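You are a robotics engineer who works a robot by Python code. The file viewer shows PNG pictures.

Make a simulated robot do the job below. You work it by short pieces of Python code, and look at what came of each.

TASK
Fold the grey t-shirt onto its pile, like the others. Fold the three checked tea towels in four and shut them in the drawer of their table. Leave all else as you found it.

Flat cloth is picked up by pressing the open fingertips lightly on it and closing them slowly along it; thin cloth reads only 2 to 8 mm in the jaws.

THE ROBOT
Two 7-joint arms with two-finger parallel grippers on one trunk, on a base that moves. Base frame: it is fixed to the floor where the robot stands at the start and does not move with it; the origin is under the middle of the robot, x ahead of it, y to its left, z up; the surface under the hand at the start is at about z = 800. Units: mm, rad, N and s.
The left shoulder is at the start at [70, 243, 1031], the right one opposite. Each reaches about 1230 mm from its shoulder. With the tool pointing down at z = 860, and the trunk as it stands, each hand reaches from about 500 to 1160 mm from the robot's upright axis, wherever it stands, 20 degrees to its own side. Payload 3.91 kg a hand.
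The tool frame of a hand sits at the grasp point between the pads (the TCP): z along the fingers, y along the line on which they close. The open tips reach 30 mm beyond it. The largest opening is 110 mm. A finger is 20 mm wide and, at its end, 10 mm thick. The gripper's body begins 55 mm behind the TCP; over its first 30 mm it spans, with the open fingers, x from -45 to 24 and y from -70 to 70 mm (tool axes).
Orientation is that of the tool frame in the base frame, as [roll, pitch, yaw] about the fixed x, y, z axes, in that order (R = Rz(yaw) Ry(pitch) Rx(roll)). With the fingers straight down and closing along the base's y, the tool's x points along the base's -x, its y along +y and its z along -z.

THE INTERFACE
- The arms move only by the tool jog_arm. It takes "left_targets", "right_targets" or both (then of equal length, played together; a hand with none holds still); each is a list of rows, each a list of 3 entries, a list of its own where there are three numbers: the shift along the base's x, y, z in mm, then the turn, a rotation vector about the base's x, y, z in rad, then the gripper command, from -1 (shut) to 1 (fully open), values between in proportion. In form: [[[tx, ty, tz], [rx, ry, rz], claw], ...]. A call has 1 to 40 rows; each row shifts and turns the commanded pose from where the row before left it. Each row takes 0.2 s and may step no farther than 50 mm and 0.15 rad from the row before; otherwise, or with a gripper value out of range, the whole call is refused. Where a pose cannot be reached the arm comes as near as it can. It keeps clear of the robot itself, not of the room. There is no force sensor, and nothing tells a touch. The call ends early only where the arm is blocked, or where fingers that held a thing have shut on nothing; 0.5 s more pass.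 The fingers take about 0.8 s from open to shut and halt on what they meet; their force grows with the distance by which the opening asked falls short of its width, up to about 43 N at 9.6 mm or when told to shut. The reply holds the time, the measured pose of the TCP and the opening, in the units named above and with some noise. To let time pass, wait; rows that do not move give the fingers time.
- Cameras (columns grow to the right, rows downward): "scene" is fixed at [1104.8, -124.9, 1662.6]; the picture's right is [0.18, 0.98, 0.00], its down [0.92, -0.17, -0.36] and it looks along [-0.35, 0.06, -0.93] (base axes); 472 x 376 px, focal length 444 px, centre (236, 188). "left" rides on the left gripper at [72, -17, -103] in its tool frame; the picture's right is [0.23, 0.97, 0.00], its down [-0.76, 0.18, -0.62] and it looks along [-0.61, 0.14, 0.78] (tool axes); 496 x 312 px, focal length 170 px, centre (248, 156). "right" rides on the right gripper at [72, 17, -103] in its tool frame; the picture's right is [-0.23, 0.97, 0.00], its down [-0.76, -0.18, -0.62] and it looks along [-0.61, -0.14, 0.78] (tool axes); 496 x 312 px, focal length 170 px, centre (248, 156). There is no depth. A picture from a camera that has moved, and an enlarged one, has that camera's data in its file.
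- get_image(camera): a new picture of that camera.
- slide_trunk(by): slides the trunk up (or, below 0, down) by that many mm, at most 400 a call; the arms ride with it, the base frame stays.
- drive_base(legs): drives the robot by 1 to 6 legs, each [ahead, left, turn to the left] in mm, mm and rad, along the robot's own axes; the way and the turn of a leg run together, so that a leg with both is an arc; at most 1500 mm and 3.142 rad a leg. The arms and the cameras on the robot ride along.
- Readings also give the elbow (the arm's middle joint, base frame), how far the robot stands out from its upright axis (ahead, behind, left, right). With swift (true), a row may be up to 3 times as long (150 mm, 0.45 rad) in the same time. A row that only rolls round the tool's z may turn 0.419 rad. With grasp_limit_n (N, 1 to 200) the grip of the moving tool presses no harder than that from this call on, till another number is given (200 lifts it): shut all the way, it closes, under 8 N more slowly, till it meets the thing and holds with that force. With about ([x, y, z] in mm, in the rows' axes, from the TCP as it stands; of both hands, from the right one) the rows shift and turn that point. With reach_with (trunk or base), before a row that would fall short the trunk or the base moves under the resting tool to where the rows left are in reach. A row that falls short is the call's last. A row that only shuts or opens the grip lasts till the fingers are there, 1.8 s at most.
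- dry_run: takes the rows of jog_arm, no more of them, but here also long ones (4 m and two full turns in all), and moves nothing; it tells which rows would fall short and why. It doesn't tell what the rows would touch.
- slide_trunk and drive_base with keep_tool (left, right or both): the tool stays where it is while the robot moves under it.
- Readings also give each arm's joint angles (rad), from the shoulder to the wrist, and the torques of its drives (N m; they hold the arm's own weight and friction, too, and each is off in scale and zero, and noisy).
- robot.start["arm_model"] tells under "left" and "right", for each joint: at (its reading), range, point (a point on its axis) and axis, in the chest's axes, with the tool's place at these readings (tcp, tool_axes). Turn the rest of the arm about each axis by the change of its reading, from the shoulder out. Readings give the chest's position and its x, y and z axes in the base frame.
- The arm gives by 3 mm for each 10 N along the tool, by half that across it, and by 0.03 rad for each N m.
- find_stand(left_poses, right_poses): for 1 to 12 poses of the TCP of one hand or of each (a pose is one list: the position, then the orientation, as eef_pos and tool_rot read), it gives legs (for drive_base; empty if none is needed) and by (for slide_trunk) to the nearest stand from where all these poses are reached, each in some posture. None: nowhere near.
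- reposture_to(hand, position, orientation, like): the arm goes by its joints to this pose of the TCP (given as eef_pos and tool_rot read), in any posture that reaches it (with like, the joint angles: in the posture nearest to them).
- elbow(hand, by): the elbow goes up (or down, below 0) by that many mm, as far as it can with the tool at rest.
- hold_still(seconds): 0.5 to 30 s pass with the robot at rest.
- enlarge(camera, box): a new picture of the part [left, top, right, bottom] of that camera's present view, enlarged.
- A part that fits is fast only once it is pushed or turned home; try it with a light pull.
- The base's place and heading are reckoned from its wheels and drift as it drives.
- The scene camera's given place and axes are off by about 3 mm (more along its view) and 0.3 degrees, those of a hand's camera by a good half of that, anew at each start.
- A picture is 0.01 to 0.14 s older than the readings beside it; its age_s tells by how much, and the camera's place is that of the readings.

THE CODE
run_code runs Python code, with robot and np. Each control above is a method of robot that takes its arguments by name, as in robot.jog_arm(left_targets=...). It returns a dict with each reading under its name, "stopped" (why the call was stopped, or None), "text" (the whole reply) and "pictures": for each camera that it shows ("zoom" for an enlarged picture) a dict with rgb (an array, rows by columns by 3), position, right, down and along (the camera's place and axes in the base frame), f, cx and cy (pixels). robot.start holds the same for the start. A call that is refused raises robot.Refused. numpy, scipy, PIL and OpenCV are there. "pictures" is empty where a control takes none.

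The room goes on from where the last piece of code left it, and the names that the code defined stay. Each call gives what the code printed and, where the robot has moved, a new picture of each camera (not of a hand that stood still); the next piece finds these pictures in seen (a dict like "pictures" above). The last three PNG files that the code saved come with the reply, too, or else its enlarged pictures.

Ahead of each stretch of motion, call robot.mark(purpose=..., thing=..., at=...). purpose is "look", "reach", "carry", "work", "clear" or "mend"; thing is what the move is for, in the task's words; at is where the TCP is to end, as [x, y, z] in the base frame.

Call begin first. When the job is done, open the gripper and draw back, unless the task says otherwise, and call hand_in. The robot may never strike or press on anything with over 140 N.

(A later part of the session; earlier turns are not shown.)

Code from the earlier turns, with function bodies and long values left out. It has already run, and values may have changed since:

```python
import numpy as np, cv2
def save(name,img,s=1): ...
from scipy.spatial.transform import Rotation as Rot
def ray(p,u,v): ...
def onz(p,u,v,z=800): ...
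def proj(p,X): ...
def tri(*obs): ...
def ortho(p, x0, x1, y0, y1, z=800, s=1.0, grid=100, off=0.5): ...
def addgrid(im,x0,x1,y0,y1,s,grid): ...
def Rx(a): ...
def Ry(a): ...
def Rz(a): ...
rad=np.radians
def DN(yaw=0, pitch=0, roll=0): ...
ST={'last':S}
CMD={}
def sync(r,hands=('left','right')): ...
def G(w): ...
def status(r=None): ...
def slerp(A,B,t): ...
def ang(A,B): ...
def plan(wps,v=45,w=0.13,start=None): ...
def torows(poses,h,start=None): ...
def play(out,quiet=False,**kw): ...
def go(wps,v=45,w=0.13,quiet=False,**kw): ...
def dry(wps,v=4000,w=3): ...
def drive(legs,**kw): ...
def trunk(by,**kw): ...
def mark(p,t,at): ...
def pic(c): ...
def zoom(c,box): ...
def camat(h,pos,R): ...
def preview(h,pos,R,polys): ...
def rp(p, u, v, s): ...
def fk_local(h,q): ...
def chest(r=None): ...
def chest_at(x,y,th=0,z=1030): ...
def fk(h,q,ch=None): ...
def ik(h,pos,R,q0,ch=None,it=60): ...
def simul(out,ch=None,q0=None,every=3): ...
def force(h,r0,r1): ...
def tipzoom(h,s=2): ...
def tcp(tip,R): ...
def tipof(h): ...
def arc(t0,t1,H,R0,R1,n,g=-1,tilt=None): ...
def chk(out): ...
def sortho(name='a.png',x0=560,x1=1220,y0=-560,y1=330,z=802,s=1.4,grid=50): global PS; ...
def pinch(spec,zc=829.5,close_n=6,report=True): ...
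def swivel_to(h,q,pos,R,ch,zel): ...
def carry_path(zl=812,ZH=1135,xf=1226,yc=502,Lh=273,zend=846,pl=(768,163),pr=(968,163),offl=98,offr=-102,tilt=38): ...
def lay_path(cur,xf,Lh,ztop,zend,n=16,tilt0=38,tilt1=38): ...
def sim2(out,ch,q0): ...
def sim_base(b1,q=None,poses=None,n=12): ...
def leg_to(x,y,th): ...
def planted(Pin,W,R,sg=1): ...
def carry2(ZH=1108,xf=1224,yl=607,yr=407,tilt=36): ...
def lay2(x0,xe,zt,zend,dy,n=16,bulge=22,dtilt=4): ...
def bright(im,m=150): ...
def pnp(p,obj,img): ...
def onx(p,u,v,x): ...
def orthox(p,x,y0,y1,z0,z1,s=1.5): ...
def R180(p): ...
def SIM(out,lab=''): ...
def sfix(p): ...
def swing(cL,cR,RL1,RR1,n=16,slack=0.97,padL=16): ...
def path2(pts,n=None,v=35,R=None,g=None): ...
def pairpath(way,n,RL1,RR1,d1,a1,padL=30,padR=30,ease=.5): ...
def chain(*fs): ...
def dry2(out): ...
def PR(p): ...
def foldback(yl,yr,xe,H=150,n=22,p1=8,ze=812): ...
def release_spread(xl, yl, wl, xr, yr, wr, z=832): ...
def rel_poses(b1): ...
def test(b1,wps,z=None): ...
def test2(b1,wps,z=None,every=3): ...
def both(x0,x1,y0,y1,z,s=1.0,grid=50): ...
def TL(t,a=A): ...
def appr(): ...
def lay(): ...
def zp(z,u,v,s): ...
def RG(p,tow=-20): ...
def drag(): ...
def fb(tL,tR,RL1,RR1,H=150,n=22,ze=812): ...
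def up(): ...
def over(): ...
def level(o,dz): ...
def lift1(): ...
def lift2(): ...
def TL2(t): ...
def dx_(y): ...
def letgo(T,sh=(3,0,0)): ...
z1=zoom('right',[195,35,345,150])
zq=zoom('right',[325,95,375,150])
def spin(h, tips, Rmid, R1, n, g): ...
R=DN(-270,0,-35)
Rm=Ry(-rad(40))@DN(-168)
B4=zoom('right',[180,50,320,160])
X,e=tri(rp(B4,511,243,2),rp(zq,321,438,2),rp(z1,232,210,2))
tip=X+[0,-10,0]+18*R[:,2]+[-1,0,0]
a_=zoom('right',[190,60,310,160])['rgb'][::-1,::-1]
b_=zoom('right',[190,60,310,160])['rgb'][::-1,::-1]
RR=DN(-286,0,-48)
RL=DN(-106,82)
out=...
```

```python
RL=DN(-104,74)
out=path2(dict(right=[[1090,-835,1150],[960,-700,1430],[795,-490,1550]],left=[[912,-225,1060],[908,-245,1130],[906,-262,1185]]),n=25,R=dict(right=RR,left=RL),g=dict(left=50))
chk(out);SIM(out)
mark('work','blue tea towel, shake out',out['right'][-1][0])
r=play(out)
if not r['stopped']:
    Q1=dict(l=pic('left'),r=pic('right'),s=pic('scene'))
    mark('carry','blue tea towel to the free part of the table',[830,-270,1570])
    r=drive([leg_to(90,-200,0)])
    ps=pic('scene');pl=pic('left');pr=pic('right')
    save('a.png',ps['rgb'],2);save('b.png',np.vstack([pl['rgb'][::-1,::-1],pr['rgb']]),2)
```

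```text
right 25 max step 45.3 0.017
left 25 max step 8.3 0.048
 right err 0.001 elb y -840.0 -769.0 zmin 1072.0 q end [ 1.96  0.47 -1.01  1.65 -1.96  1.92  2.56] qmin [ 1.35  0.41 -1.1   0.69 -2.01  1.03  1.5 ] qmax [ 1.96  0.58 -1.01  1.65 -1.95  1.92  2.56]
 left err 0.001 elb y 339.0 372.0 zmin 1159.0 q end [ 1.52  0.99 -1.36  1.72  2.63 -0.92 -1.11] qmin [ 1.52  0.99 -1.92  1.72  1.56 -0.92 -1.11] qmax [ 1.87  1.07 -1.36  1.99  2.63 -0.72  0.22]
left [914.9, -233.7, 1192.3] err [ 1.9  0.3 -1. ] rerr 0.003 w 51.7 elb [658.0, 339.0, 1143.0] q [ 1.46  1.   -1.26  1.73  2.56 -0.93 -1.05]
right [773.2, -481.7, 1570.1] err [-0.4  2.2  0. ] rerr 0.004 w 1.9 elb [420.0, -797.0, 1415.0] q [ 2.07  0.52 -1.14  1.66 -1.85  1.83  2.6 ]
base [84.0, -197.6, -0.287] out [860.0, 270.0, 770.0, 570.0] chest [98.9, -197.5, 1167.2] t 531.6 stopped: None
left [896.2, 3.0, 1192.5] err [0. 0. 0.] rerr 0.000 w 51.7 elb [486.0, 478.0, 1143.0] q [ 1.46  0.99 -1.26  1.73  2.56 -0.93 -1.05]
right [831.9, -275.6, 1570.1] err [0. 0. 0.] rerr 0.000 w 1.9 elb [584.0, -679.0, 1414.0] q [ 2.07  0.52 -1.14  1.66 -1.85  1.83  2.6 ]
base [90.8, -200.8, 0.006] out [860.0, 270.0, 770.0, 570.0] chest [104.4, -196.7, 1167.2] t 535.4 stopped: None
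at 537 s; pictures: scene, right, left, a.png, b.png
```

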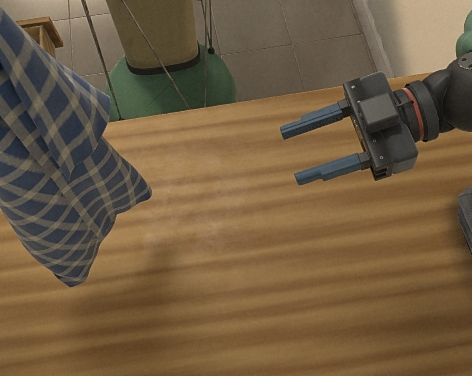

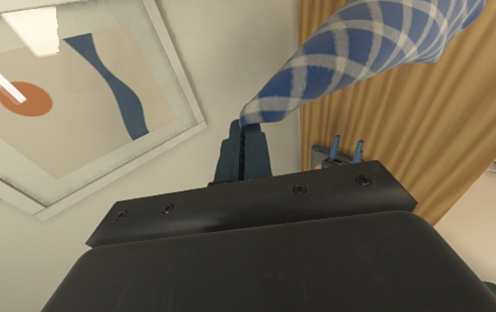

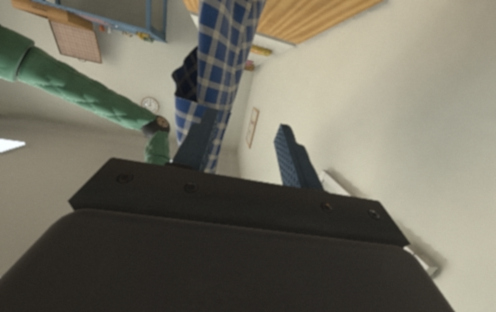

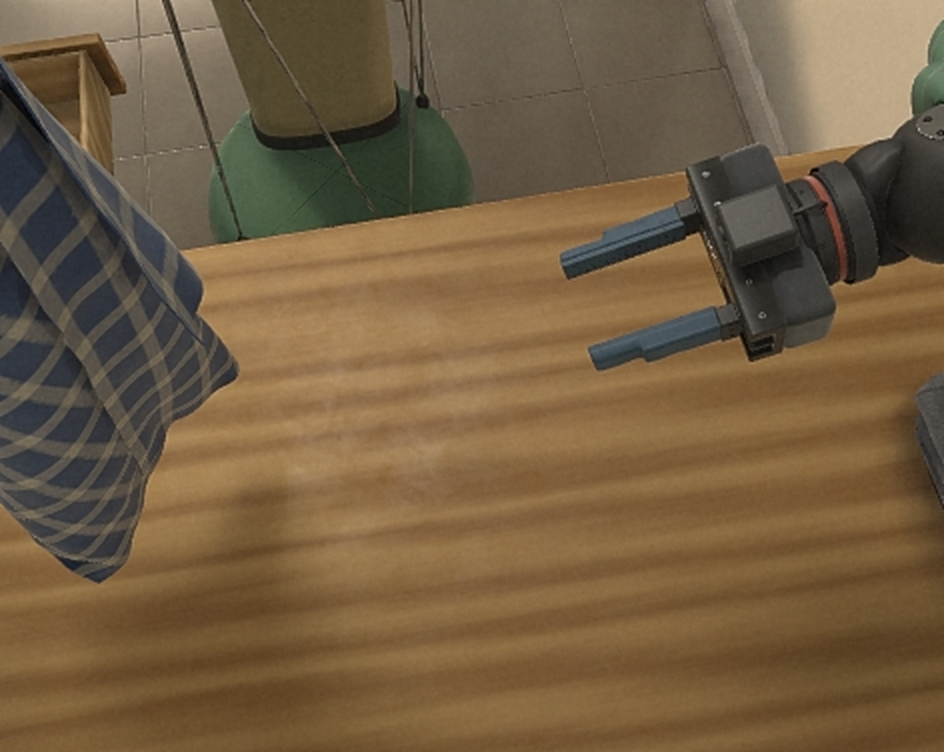

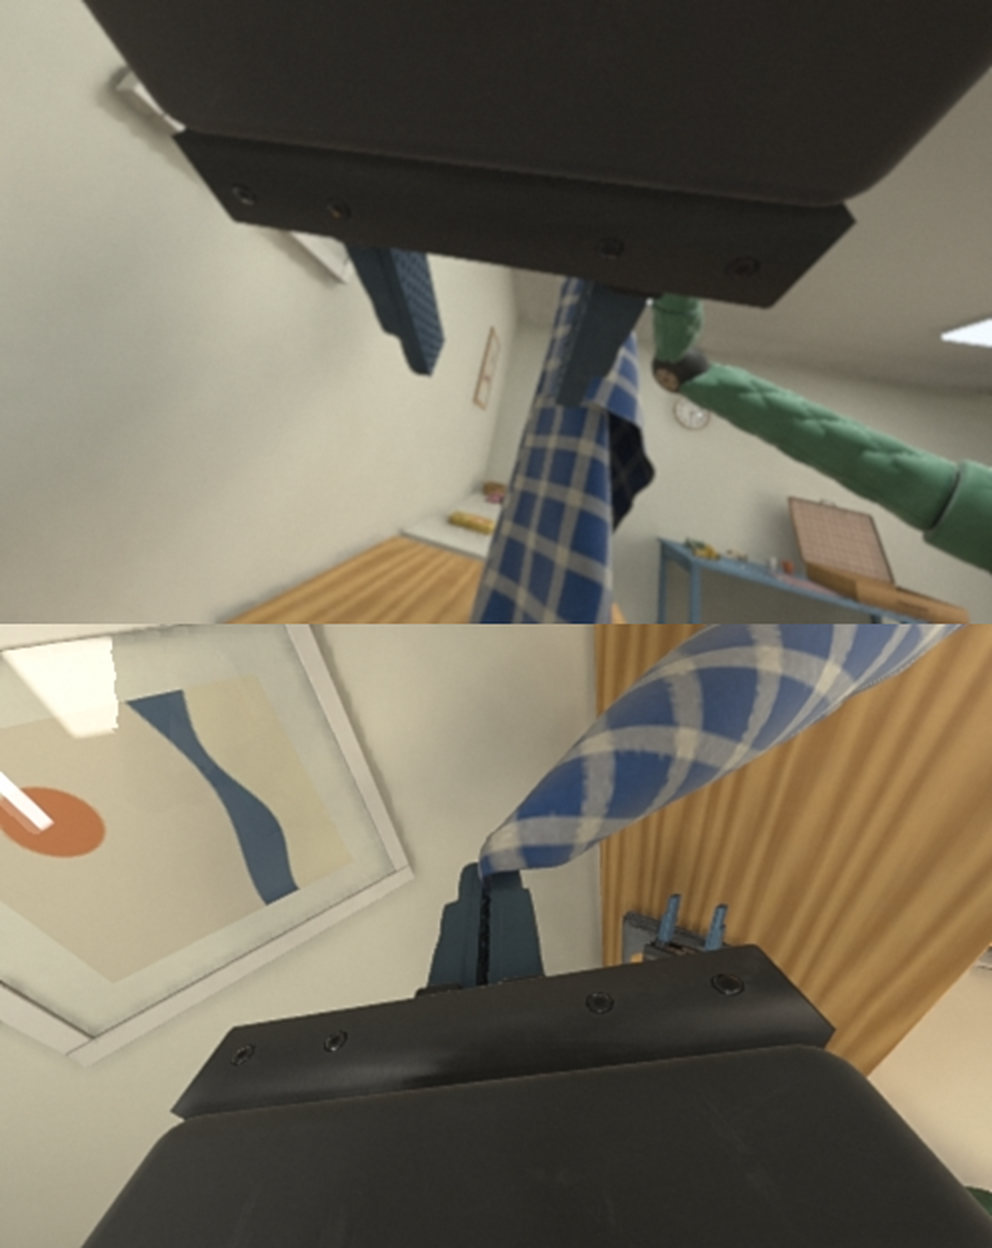

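```python
SZ=sfix(zoom('scene',[0,40,170,300]));save('a.png',SZ['rgb'],2.4)
LZ=zoom('left',[160,30,260,150]);save('b.png',LZ['rgb'][::-1,::-1],2.4)
SZ1=sfix(zoom('scene',[30,80,140,200]));save('c.png',SZ1['rgb'],2.2)
```

```text
at 542 s; pictures: a.png, b.png, c.png
```

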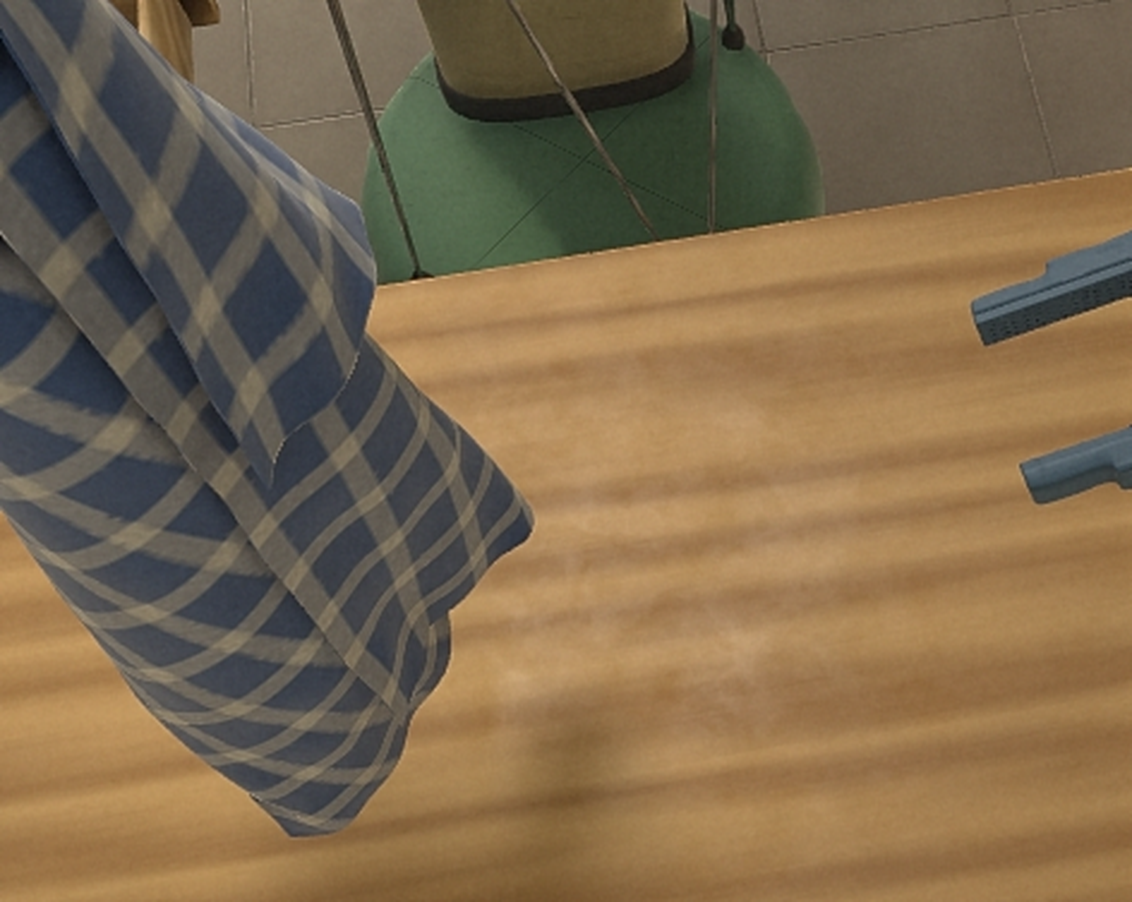

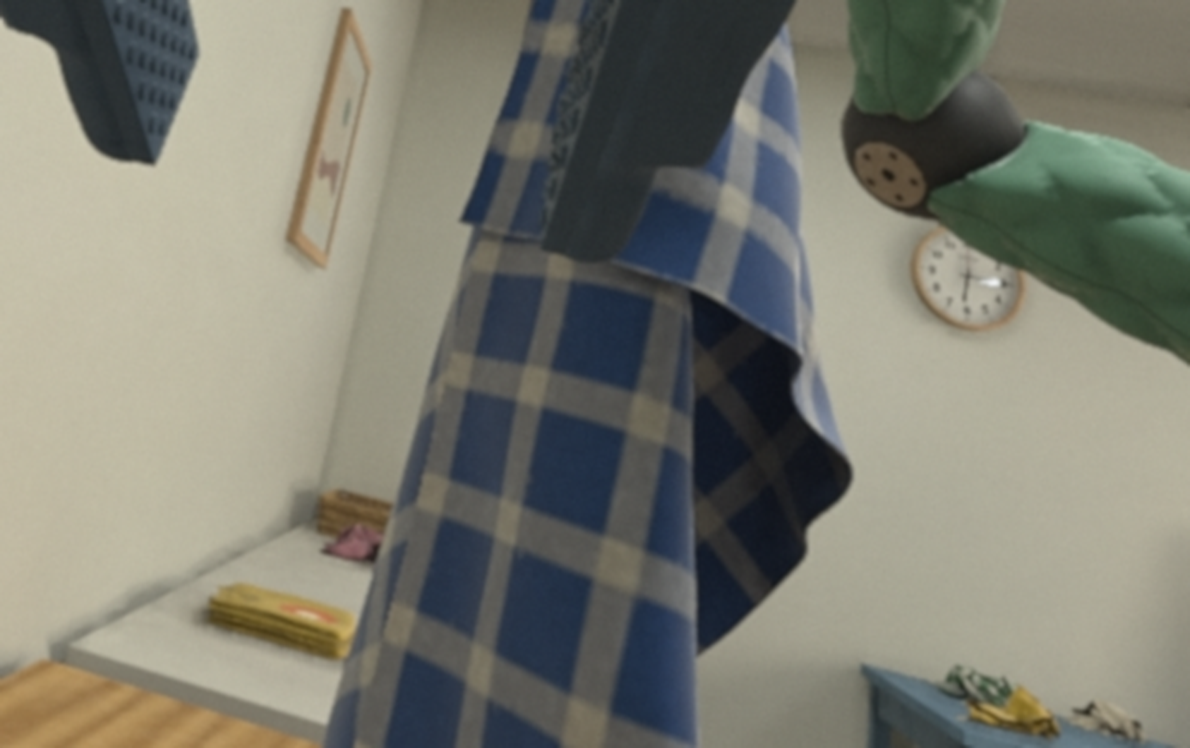

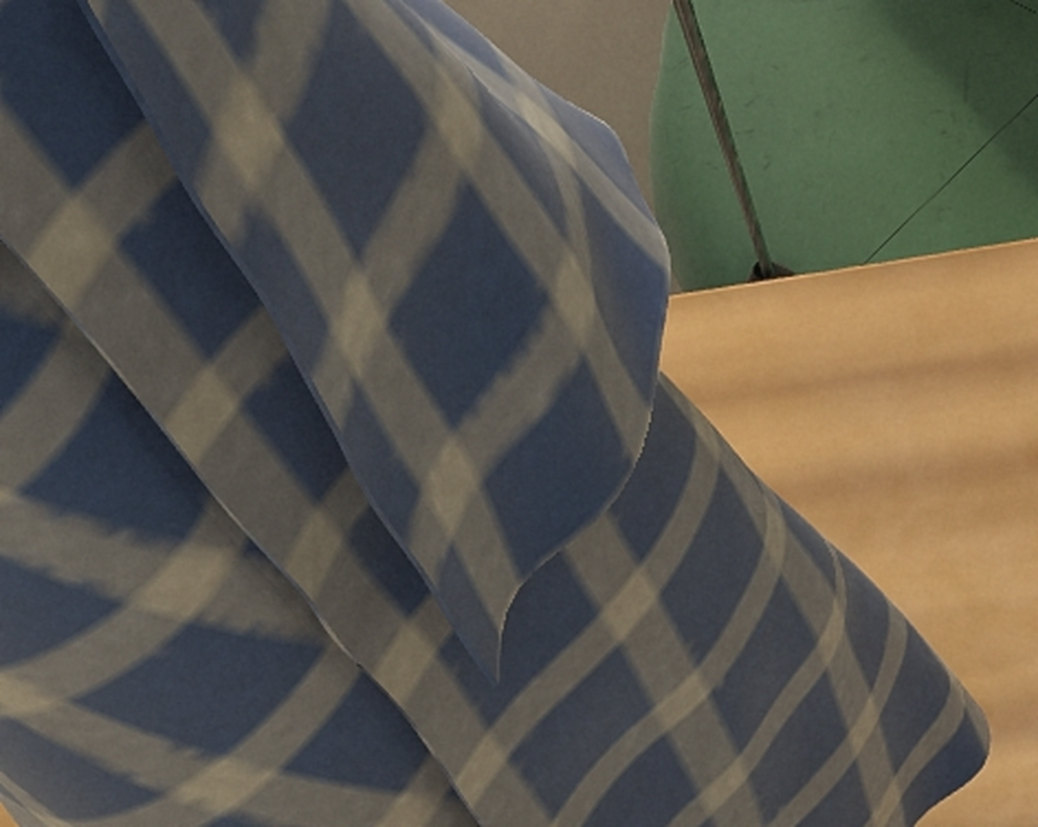

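```python
RR=DN(-90,0,50);Rm=Ry(-rad(50))@DN(-180);RL=DN(-75,60)
o=spin('right',[[868,-285,1552],[880,-295,1555]],Rm,RR,22,0)
o.update(path2(dict(left=[[885,-30,1060],[872,-75,945]]),n=22,R=dict(left=RL),g=dict(left=70)))
for q in o['right']: q[2]=-1
chk(o);SIM(o)
if dry2(o):
    mark('reach','blue tea towel, bottom corner',o['left'][-1][0])
    r=play(o)
    ps=pic('scene');pl=pic('left');pr=pic('right')
    SZ=sfix(zoom('scene',[0,100,200,340]));save('a.png',SZ['rgb'],2.2)
    LZ=zoom('left',[160,50,320,185]);save('b.png',LZ['rgb'][::-1,::-1],2)
```

```text
right 22 max step 1.7 0.143
left 22 max step 12.5 0.017
 right err 0.001 elb y -700.0 -676.0 zmin 1413.0 q end [ 2.2   0.57 -1.38  1.61 -1.77  1.64 -0.55] qmin [ 2.06  0.52 -1.38  1.61 -1.86  1.64 -0.55] qmax [ 2.2   0.57 -1.16  1.64 -1.77  1.81  2.45]
 left err 0.001 elb y 477.0 492.0 zmin 1111.0 q end [ 1.4   0.99 -1.57  1.89  2.12 -0.56 -0.81] qmin [ 1.39  0.98 -1.57  1.72  2.12 -0.93 -1.06] qmax [ 1.45  1.03 -1.27  1.89  2.55 -0.56 -0.81]
every row is in reach
left [865.0, -50.2, 959.8] err [-0.3 -0.3 -0.2] rerr 0.004 w 70.9 elb [482.0, 479.0, 1118.0] q [ 1.41  1.   -1.57  1.91  2.11 -0.56 -0.79]
right [857.2, -296.3, 1574.6] err [ 0.2 -1.3  0.3] rerr 0.004 w 1.9 elb [530.0, -707.0, 1467.0] q [ 2.24  0.58 -1.41  1.63 -1.74  1.63 -0.54]
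base [90.8, -200.9, 0.006] out [820.0, 270.0, 760.0, 600.0] chest [104.0, -197.5, 1167.8] t 548.7 stopped: None
at 552 s; pictures: scene, right, left, a.png, b.png
```

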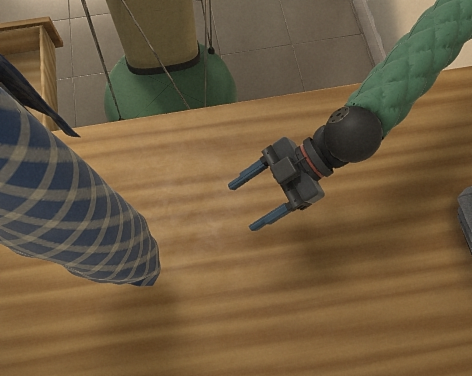

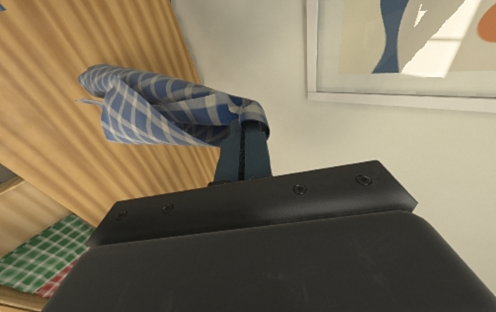

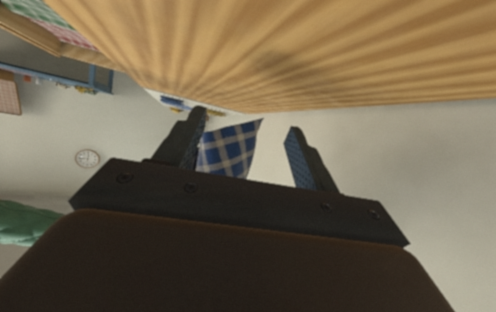

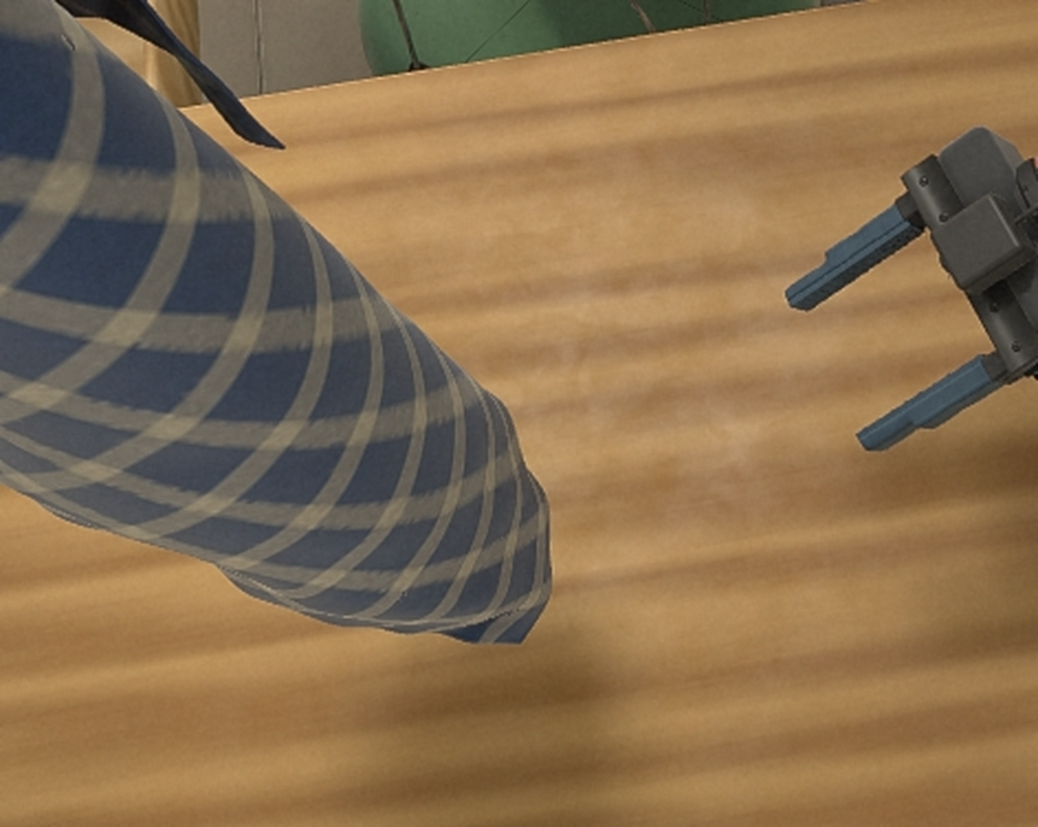

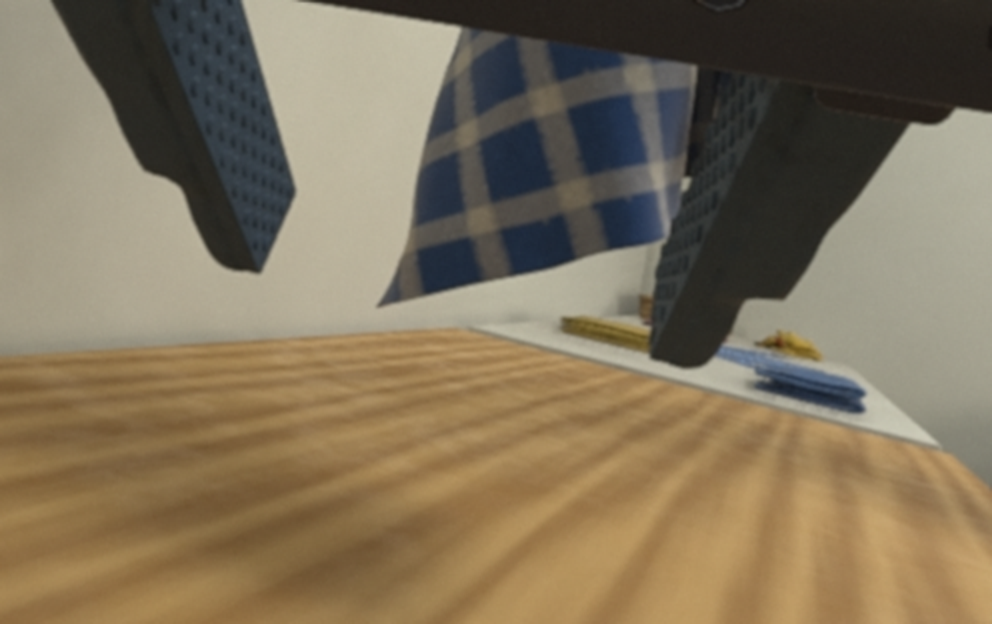

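```python
RZ=zoom('right',[60,40,290,170]);save('a.png',RZ['rgb'],2.2)
RZ2=zoom('right',[190,75,290,160]);save('b.png',RZ2['rgb'],2.2)
SZ3=sfix(zoom('scene',[0,30,130,170]));save('c.png',SZ3['rgb'],2)
```

```text
at 554 s; pictures: a.png, b.png, c.png
```

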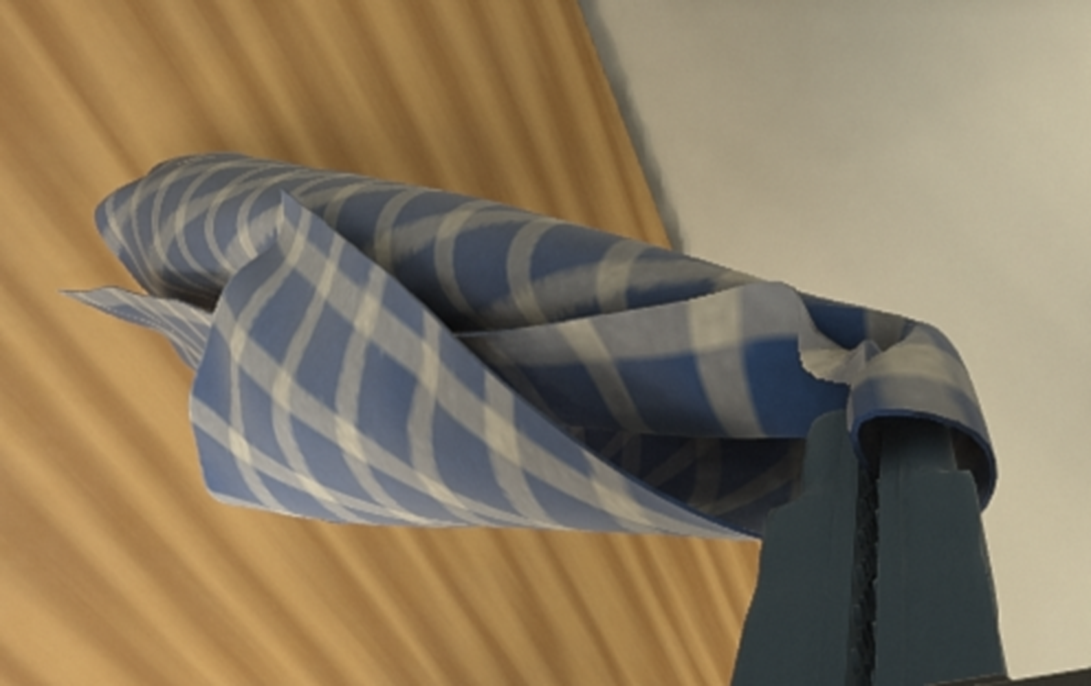

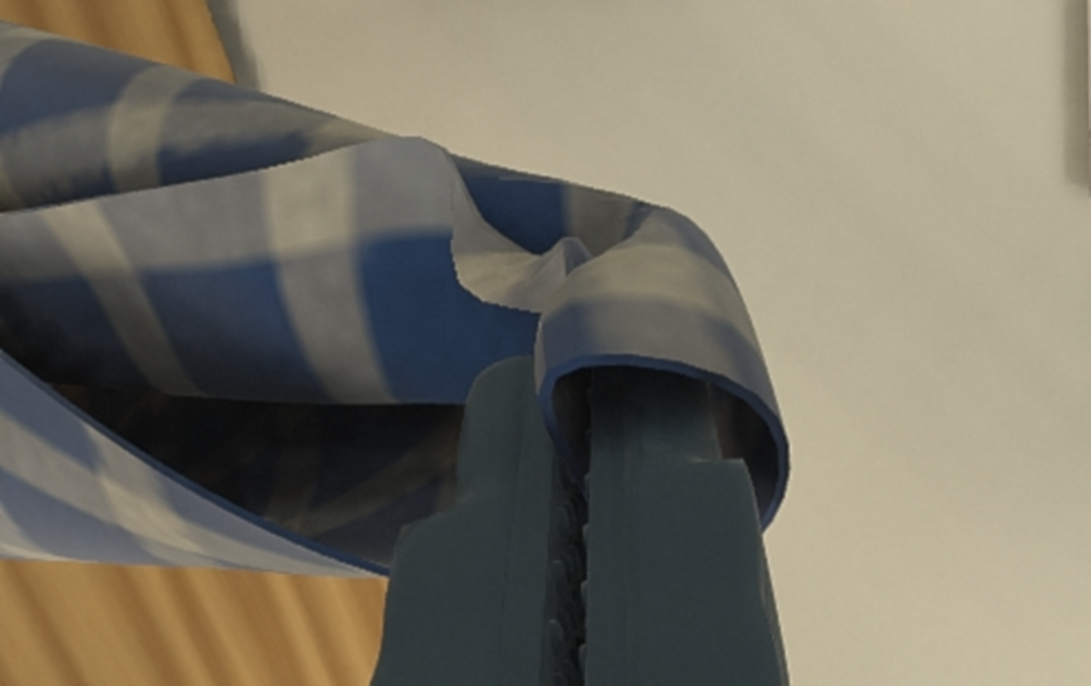

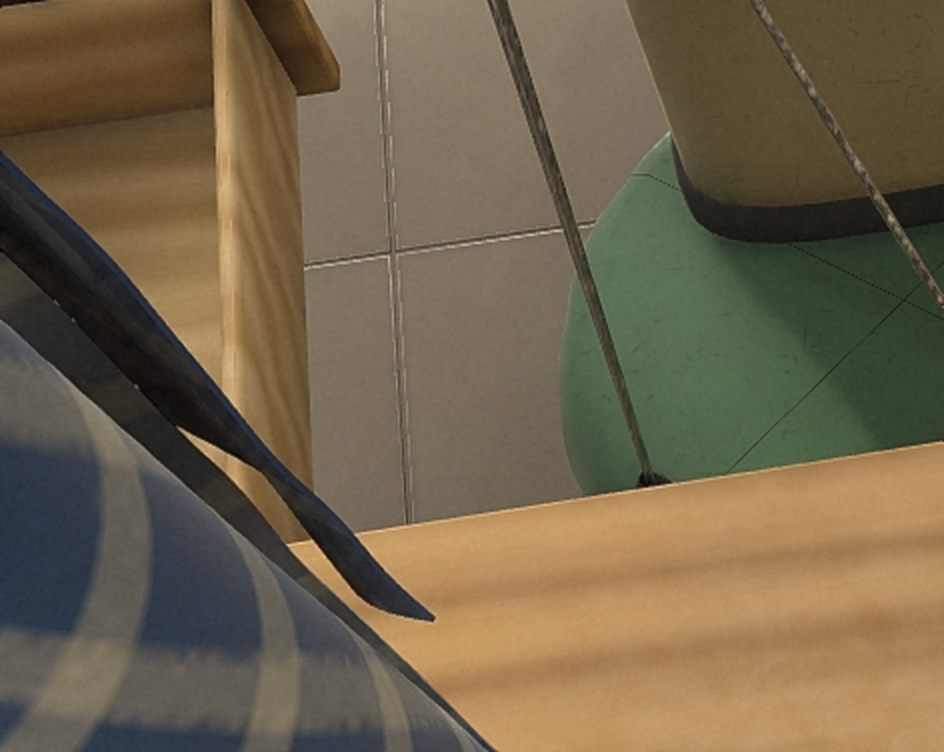

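```python
Dp,e=tri((RZ,283/2.2,190/2.2),(SZ3,433/2,620/2));print(Dp.round(1),e,np.linalg.norm(Dp-tipof('right')))
Cp,e=tri((RZ,60/2.2,290/2.2),(SZ,530/2.2,490/2.2));print('C?',Cp.round(),e)
RZ3=zoom('right',[90,60,170,130]);save('a.png',RZ3['rgb'],2)
for s in [(372,603),(300,500),(205,400)]:
    o,d=ray(SZ3,s[0]/2,s[1]/2)
    print(s,[( (o+d*t).round().tolist(),(proj(RZ3,o+d*t)[0]*2).round().tolist()) for t in (520,560,600)])
print('D in RZ3',(proj(RZ3,Dp)[0]*2).round())
q0=np.array(ST['last']['right_joint angles']);q1=q0+[0,0,0,0,np.pi,-2*q0[5],np.pi];ch=chest()
from functools import reduce
Rp=None;tot=np.zeros(3)
for s in np.linspace(0,1,13):
    p,Rq,_,_=fk('right',q0+(q1-q0)*s,ch)
    if Rp is not None: tot+=Rot.from_matrix(Rp.T@Rq).as_rotvec()
    Rp=Rq;print(round(s,2),(p+30*Rq[:,2]).round(),'z',Rq[:,2].round(2),'x',Rq[:,0].round(2),tot.round(2))
```

```text
[ 885.  -244.4 1273.3] [2.1289909866655563, 2.1289909866656695] 286.28634647624256
C? [ 839. -276.  712.] [9.100353009385135, 9.100353009385154]
(372, 603) [([854.0, -272.0, 1228.0], [295.0, 316.0]), ([835.0, -282.0, 1195.0], [204.0, 392.0]), ([816.0, -293.0, 1162.0], [122.0, 460.0])]
(300, 500) [([836.0, -280.0, 1242.0], [251.0, 397.0]), ([816.0, -292.0, 1210.0], [156.0, 478.0]), ([795.0, -303.0, 1177.0], [69.0, 551.0])]
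(205, 400) [([820.0, -293.0, 1257.0], [229.0, 498.0]), ([798.0, -305.0, 1226.0], [129.0, 583.0]), ([777.0, -317.0, 1195.0], [39.0, 661.0])]
D in RZ3 [414. 123.]
0.0 [ 867. -296. 1563.] z [ 0.77 -0.   -0.64] x [ 0.  1. -0.] [0. 0. 0.]
0.08 [ 844. -217. 1559.] z [ 0.67  0.36 -0.65] x [-0.06  0.9   0.43] [0.13 0.35 0.28]
0.17 [ 806. -149. 1580.] z [ 0.5   0.66 -0.56] x [0.05 0.62 0.78] [0.34 0.66 0.63]
0.25 [ 768. -103. 1624.] z [ 0.32  0.88 -0.36] x [0.32 0.26 0.91] [0.58 0.9  1.04]
0.33 [ 742.  -81. 1684.] z [ 0.2   0.98 -0.09] x [ 0.65 -0.07  0.76] [0.84 1.09 1.5 ]
0.42 [ 738.  -84. 1747.] z [0.19 0.96 0.2 ] x [ 0.91 -0.25  0.34] [1.09 1.25 2.01]
0.5 [ 759. -107. 1798.] z [0.28 0.86 0.43] x [ 0.96 -0.22 -0.19] [1.32 1.39 2.53]
0.58 [ 800. -142. 1823.] z [0.47 0.7  0.54] x [ 0.77 -0.02 -0.64] [1.56 1.53 3.05]
0.67 [ 849. -182. 1815.] z [0.69 0.52 0.51] x [ 0.42  0.29 -0.86] [1.81 1.67 3.55]
0.75 [ 891. -219. 1774.] z [0.88 0.35 0.32] x [ 0.06  0.59 -0.8 ] [2.1  1.81 4.01]
0.83 [ 912. -249. 1709.] z [0.98 0.21 0.03] x [-0.16  0.83 -0.54] [2.43 1.91 4.42]
0.92 [ 905. -274. 1633.] z [ 0.94  0.1  -0.32] x [-0.17  0.96 -0.22] [2.8  1.94 4.77]
1.0 [ 867. -296. 1563.] z [ 0.77 -0.   -0.64] x [ 0.  1. -0.] [3.17 1.89 5.05]
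at 554 s; pictures: a.png
```

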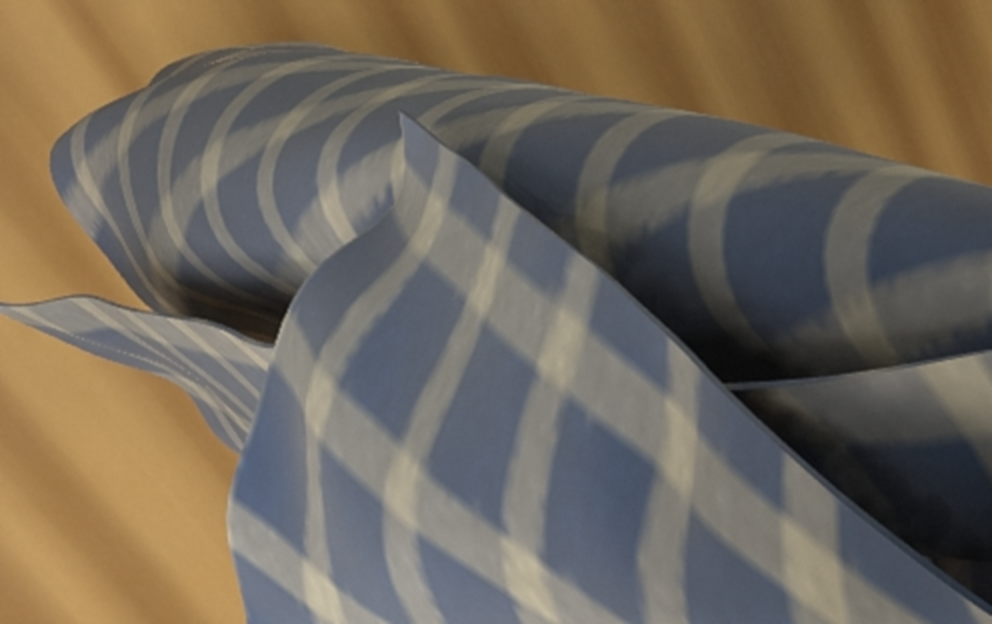

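```python
RL=DN(-118,76);pre=Dp+[0,0,8]-115*RL[:,2]
out=path2(dict(left=[[920,-90,1130],pre+30*RL[:,2]]),n=13,R=dict(left=RL),g=dict(left=36));chk(out);SIM(out)
if dry2(out):
    mark('reach','blue tea towel, second corner of the short hem',Dp)
    r=play(out)
    LZ=zoom('left',[170,40,330,185]);save('a.png',LZ['rgb'][::-1,::-1],2)
    RZ=zoom('right',[60,0,290,150]);save('b.png',RZ['rgb'],2)
    SZ3=sfix(zoom('scene',[0,60,220,260]));save('c.png',SZ3['rgb'],2)
```

```text
left 13 max step 32.3 0.072
 left err 0.000 elb y 296.0 473.0 zmin 1111.0 q end [ 1.58  0.54 -1.21  1.27  2.73 -1.45 -1.17] qmin [ 1.4   0.54 -1.52  1.27  2.19 -1.45 -1.17] qmax [ 1.58  0.97 -1.21  1.85  2.73 -0.63 -0.88]
every row is in reach
left [938.2, -146.1, 1309.4] err [ 0.9 -0.2  0.3] rerr 0.004 w 34.9 elb [653.0, 272.0, 1125.0] q [ 1.44  0.49 -0.92  1.31  2.52 -1.51 -1.02]
right [857.6, -297.9, 1573.9] err [ 0.6 -2.9 -0.4] rerr 0.004 w 1.9 elb [529.0, -707.0, 1467.0] q [ 2.24  0.58 -1.41  1.63 -1.74  1.63 -0.53]
base [90.8, -200.9, 0.006] out [1000.0, 270.0, 570.0, 600.0] chest [105.8, -199.0, 1167.6] t 557.9 stopped: None
at 558 s; pictures: scene, left, a.png, b.png, c.png
```

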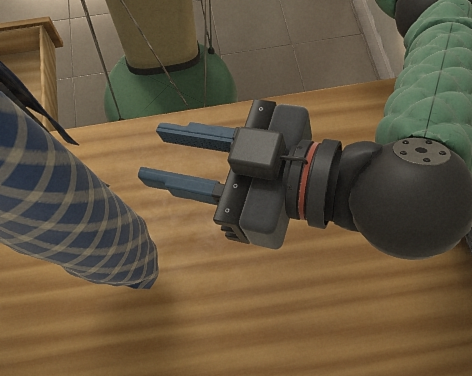

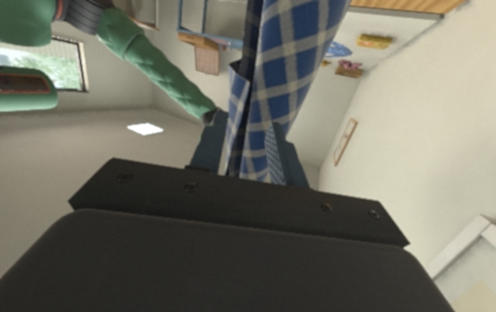

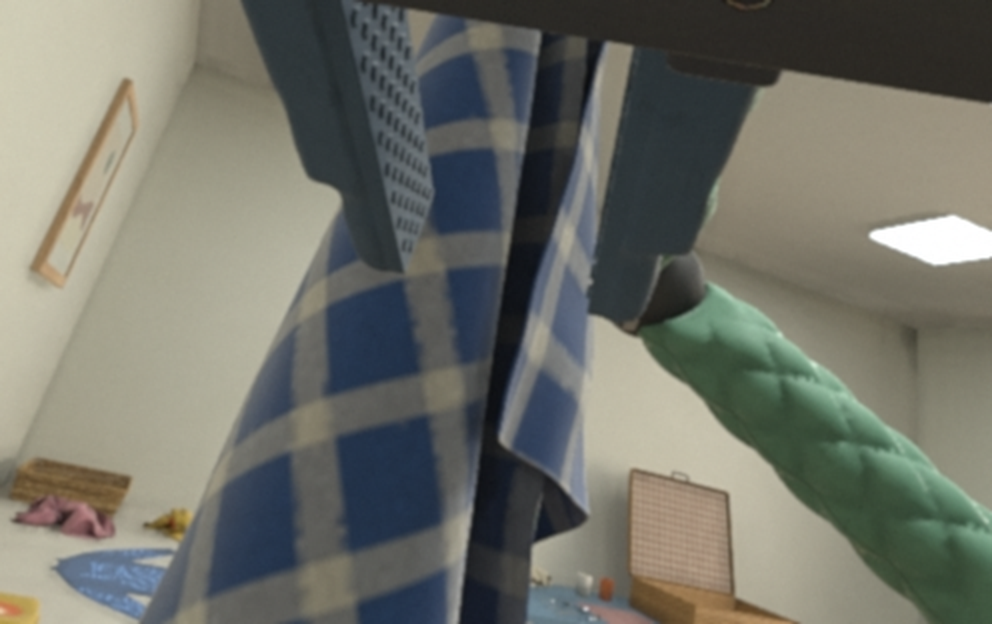

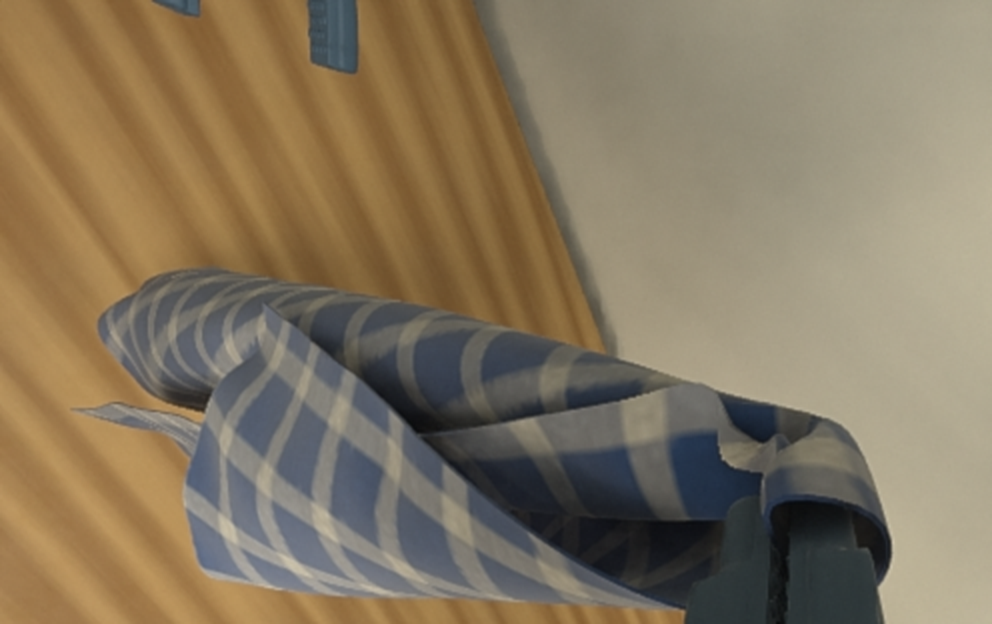

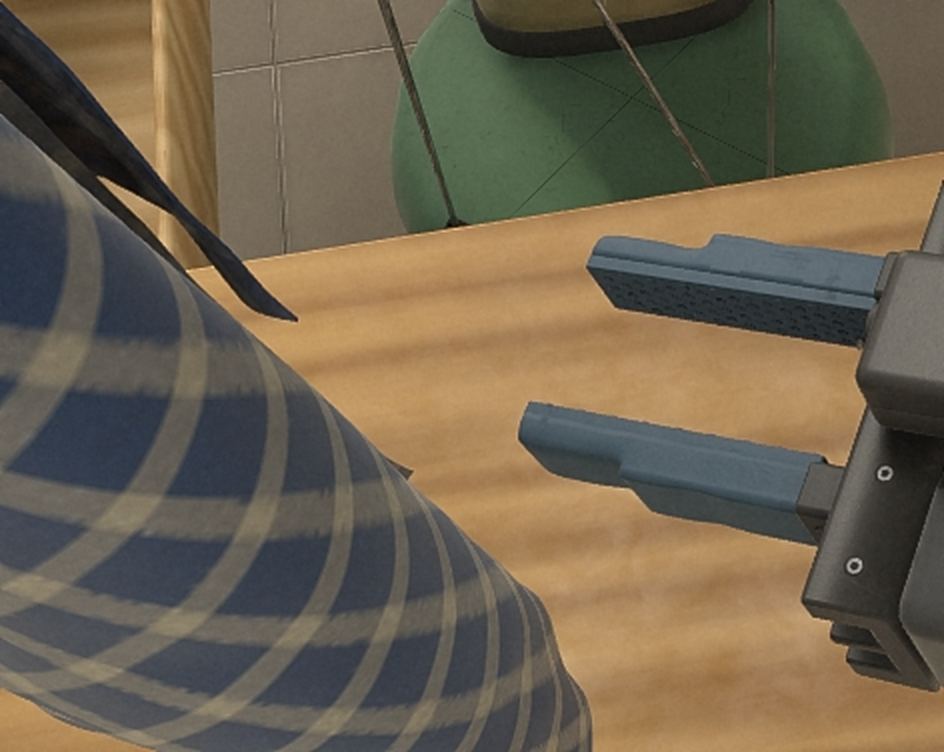

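```python
Dp,e=tri((RZ,264/2,304/2),(SZ3,297/2,321/2),rp(LZ,498,441,2));print(Dp.round(1),np.round(e,1),np.linalg.norm(Dp-tipof('right')))
for k,(a_,b_) in {'x1':((275,352),(540,345)),'x2':((300,385),(566,240)),'x3':((338,420),(590,150)),'e':((187,485),(587,517))}.items():
    X,e=tri((RZ,a_[0]/2,a_[1]/2),rp(LZ,*b_,2));print(k,X.round(),np.round(e,1),(X-Dp).round())
print('main roll edge', [tri((SZ3,300/2,378/2),rp(LZ,u,v,2)) for u,v in ((490,380),(505,250))])
print(tipof('left').round(),RL.round(2))
```

```text
[ 884.1 -246.8 1268. ] [2.8 3.  1.6] 291.0146026151409
x1 [ 871. -259. 1298.] [0.6 0.6] [-13. -12.  30.]
x2 [ 864. -267. 1337.] [1.6 1.6] [-20. -21.  69.]
x3 [ 858. -275. 1378.] [1.1 1.1] [-26. -28. 110.]
e [ 821. -297. 1249.] [0.4 0.4] [-63. -50. -19.]
main roll edge [(array([ 898.70416873, -244.47528589, 1279.85953801]), [6.0954336370555655, 6.095433637055292]), (array([ 911.81274583, -233.00873471, 1312.97653865]), [10.236629287148165, 10.236629287147762])]
[ 924. -172. 1302.] [[ 0.11  0.88 -0.46]
 [ 0.21 -0.47 -0.86]
 [-0.97  0.   -0.24]]
at 558 s; pictures: none, as the robot has not moved
```

```python
RL=DN(-134,77);tipD=np.array([867,-261,1274.]);nin=-RL[:,1]*np.sign(RL[0,1]);print(nin)
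t1=tipD+5*nin
out=path2(dict(left=[t1-50*RL[:,2],t1-22*RL[:,2],t1]),n=9,R=dict(left=RL),g=dict(left=28))
for i,q in enumerate(out['left']):
    t=q[0]+30*q[1][:,2];q[1]=slerp(CMD['left'][1],RL,min(1,(i+1)/5));q[0]=tcp(t,q[1])
chk(out);SIM(out)
if dry2(out):
    r=play(out)
    save('a.png',zoom('left',[190,60,310,170])['rgb'][::-1,::-1],2)
    save('c.png',zoom('scene',[0,70,160,220])['rgb'],2)
    save('b.png',zoom('right',[70,20,200,130])['rgb'],2)
```

```text
[-0.7193398   0.69465837 -0.        ]
left 9 max step 14.2 0.056
 left err 0.001 elb y 199.0 253.0 zmin 1101.0 q end [ 1.4   0.34 -0.95  1.3   2.58 -1.63 -1.09] qmin [ 1.4   0.34 -0.95  1.2   2.53 -1.72 -1.11] qmax [ 1.43  0.45 -0.93  1.3   2.59 -1.57 -1.05]
every row is in reach
left [883.7, -237.6, 1281.0] err [-0.  -1.1  0.3] rerr 0.003 w 29.0 elb [677.0, 202.0, 1101.0] q [ 1.4   0.35 -0.93  1.33  2.57 -1.62 -1.07]
right [857.5, -299.1, 1573.8] err [ 0.5 -4.1 -0.5] rerr 0.004 w 1.9 elb [529.0, -708.0, 1468.0] q [ 2.24  0.58 -1.41  1.63 -1.74  1.63 -0.53]
base [90.8, -200.9, 0.006] out [990.0, 270.0, 500.0, 600.0] chest [105.8, -199.9, 1168.0] t 560.3 stopped: None
at 563 s; pictures: scene, left, a.png, c.png, b.png
```

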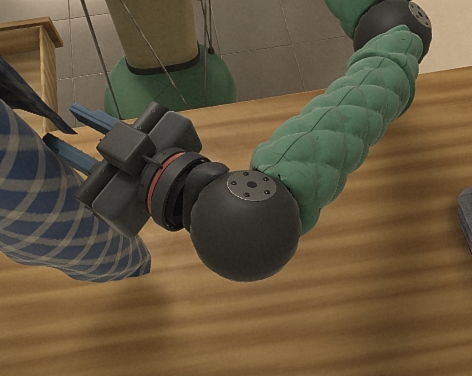

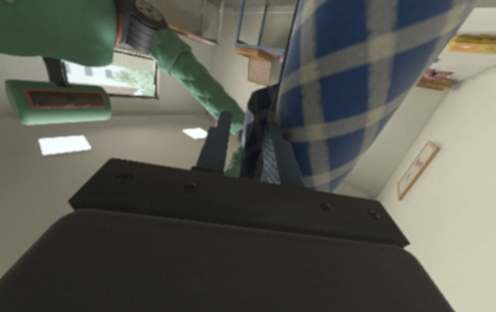

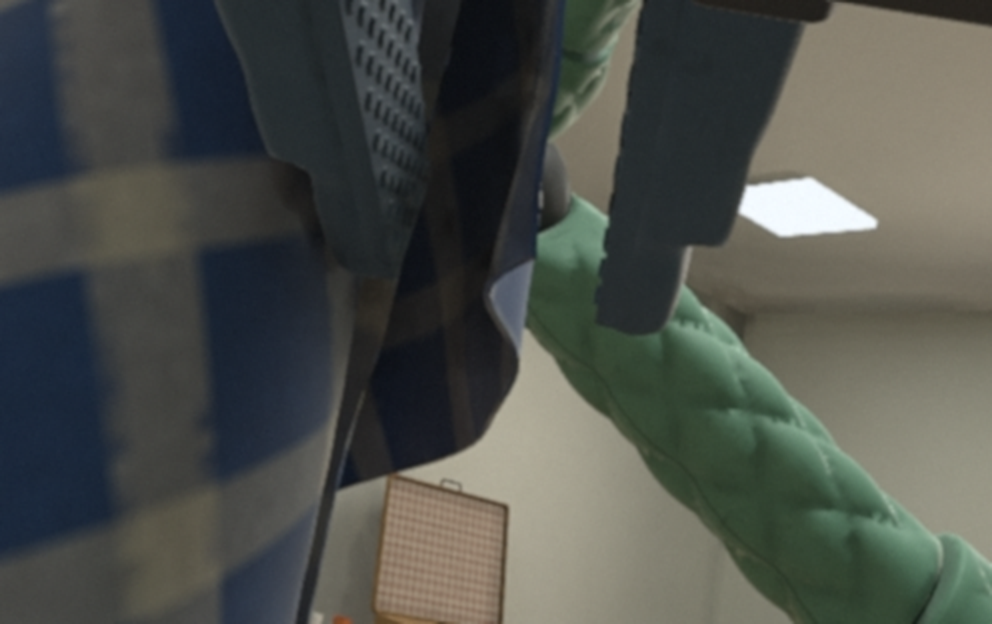

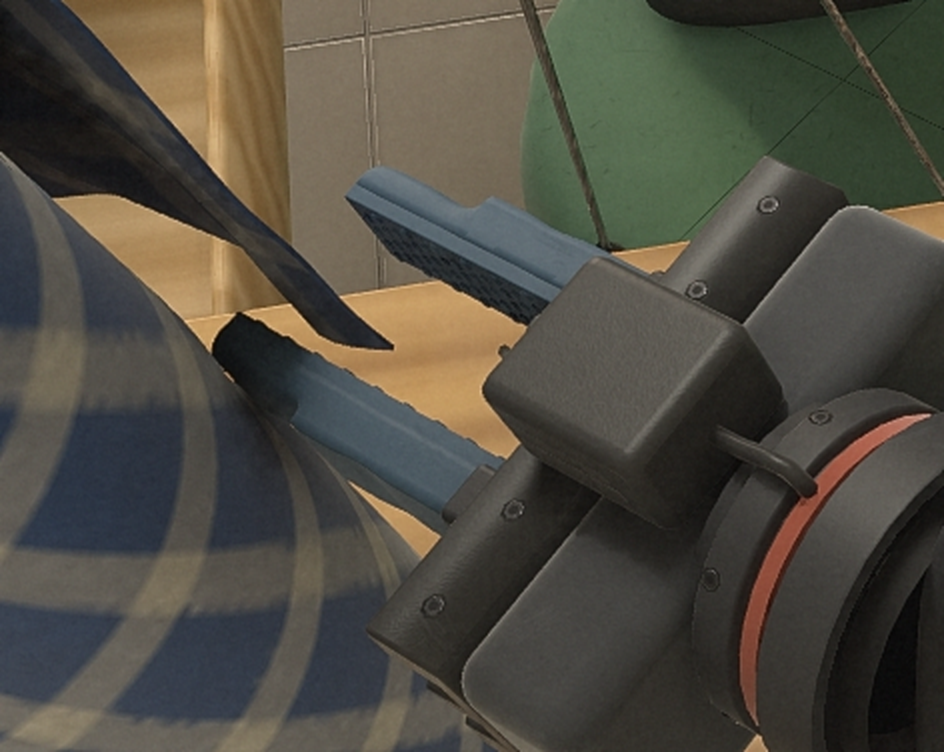

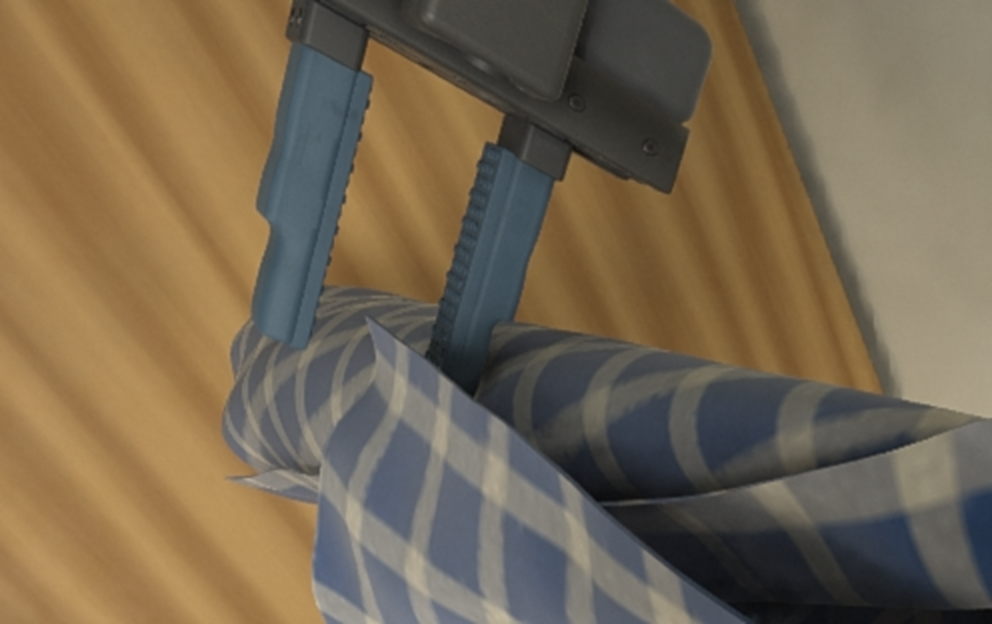

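```python
zl_=zoom('left',[190,60,310,170]);zs_=sfix(zoom('scene',[0,70,160,220]));zr_=zoom('right',[70,20,200,130])
X,e=tri((zr_,366/2,317/2),rp(zl_,486,291,2));print(X.round(1),np.round(e,1))
X2,e=tri((zr_,366/2,317/2),rp(zl_,486,291,2),(zs_,393/2,349/2));print(X2.round(1),np.round(e,1))
P=np.array(ST['last']['left_eef_pos']);loc=RL.T@(X-P);print('corner in tool axes',loc.round(1))
adv=np.clip(loc[2]-9,0,14);up_=np.clip(loc[0]-9,-8,8)
print(adv,up_)
r=go([dict(left=(CMD['left'][0]+adv*RL[:,2]+up_*RL[:,0],None,22),n=2),dict(left=(None,None,0),n=3),dict(left=(),n=2)])
save('a.png',np.vstack([zoom('left',[190,60,310,170])['rgb'][::-1,::-1],zoom('right',[70,20,200,130])['rgb']]),1.8)
```

```text
[ 874.5 -246.5 1261.6] [1. 1.]
[ 873.4 -248.7 1263. ] [2.8 0.9 2.5]
corner in tool axes [16.  -0.4 16.9]
7.889822567736022 7.040955914563984
left [880.1, -242.6, 1272.0] err [ 0.6 -1.7 -0.1] rerr 0.003 w 1.9 elb [676.0, 204.0, 1099.0] q [ 1.4   0.36 -0.95  1.35  2.57 -1.61 -1.08]
right [857.4, -299.1, 1573.8] err [ 0.4 -4.1 -0.5] rerr 0.004 w 1.9 elb [529.0, -707.0, 1467.0] q [ 2.24  0.58 -1.41  1.63 -1.74  1.63 -0.53]
base [90.8, -200.9, 0.006] out [990.0, 270.0, 500.0, 600.0] chest [105.8, -199.9, 1167.8] t 565.0 stopped: None
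at 566 s; pictures: scene, left, a.png
```

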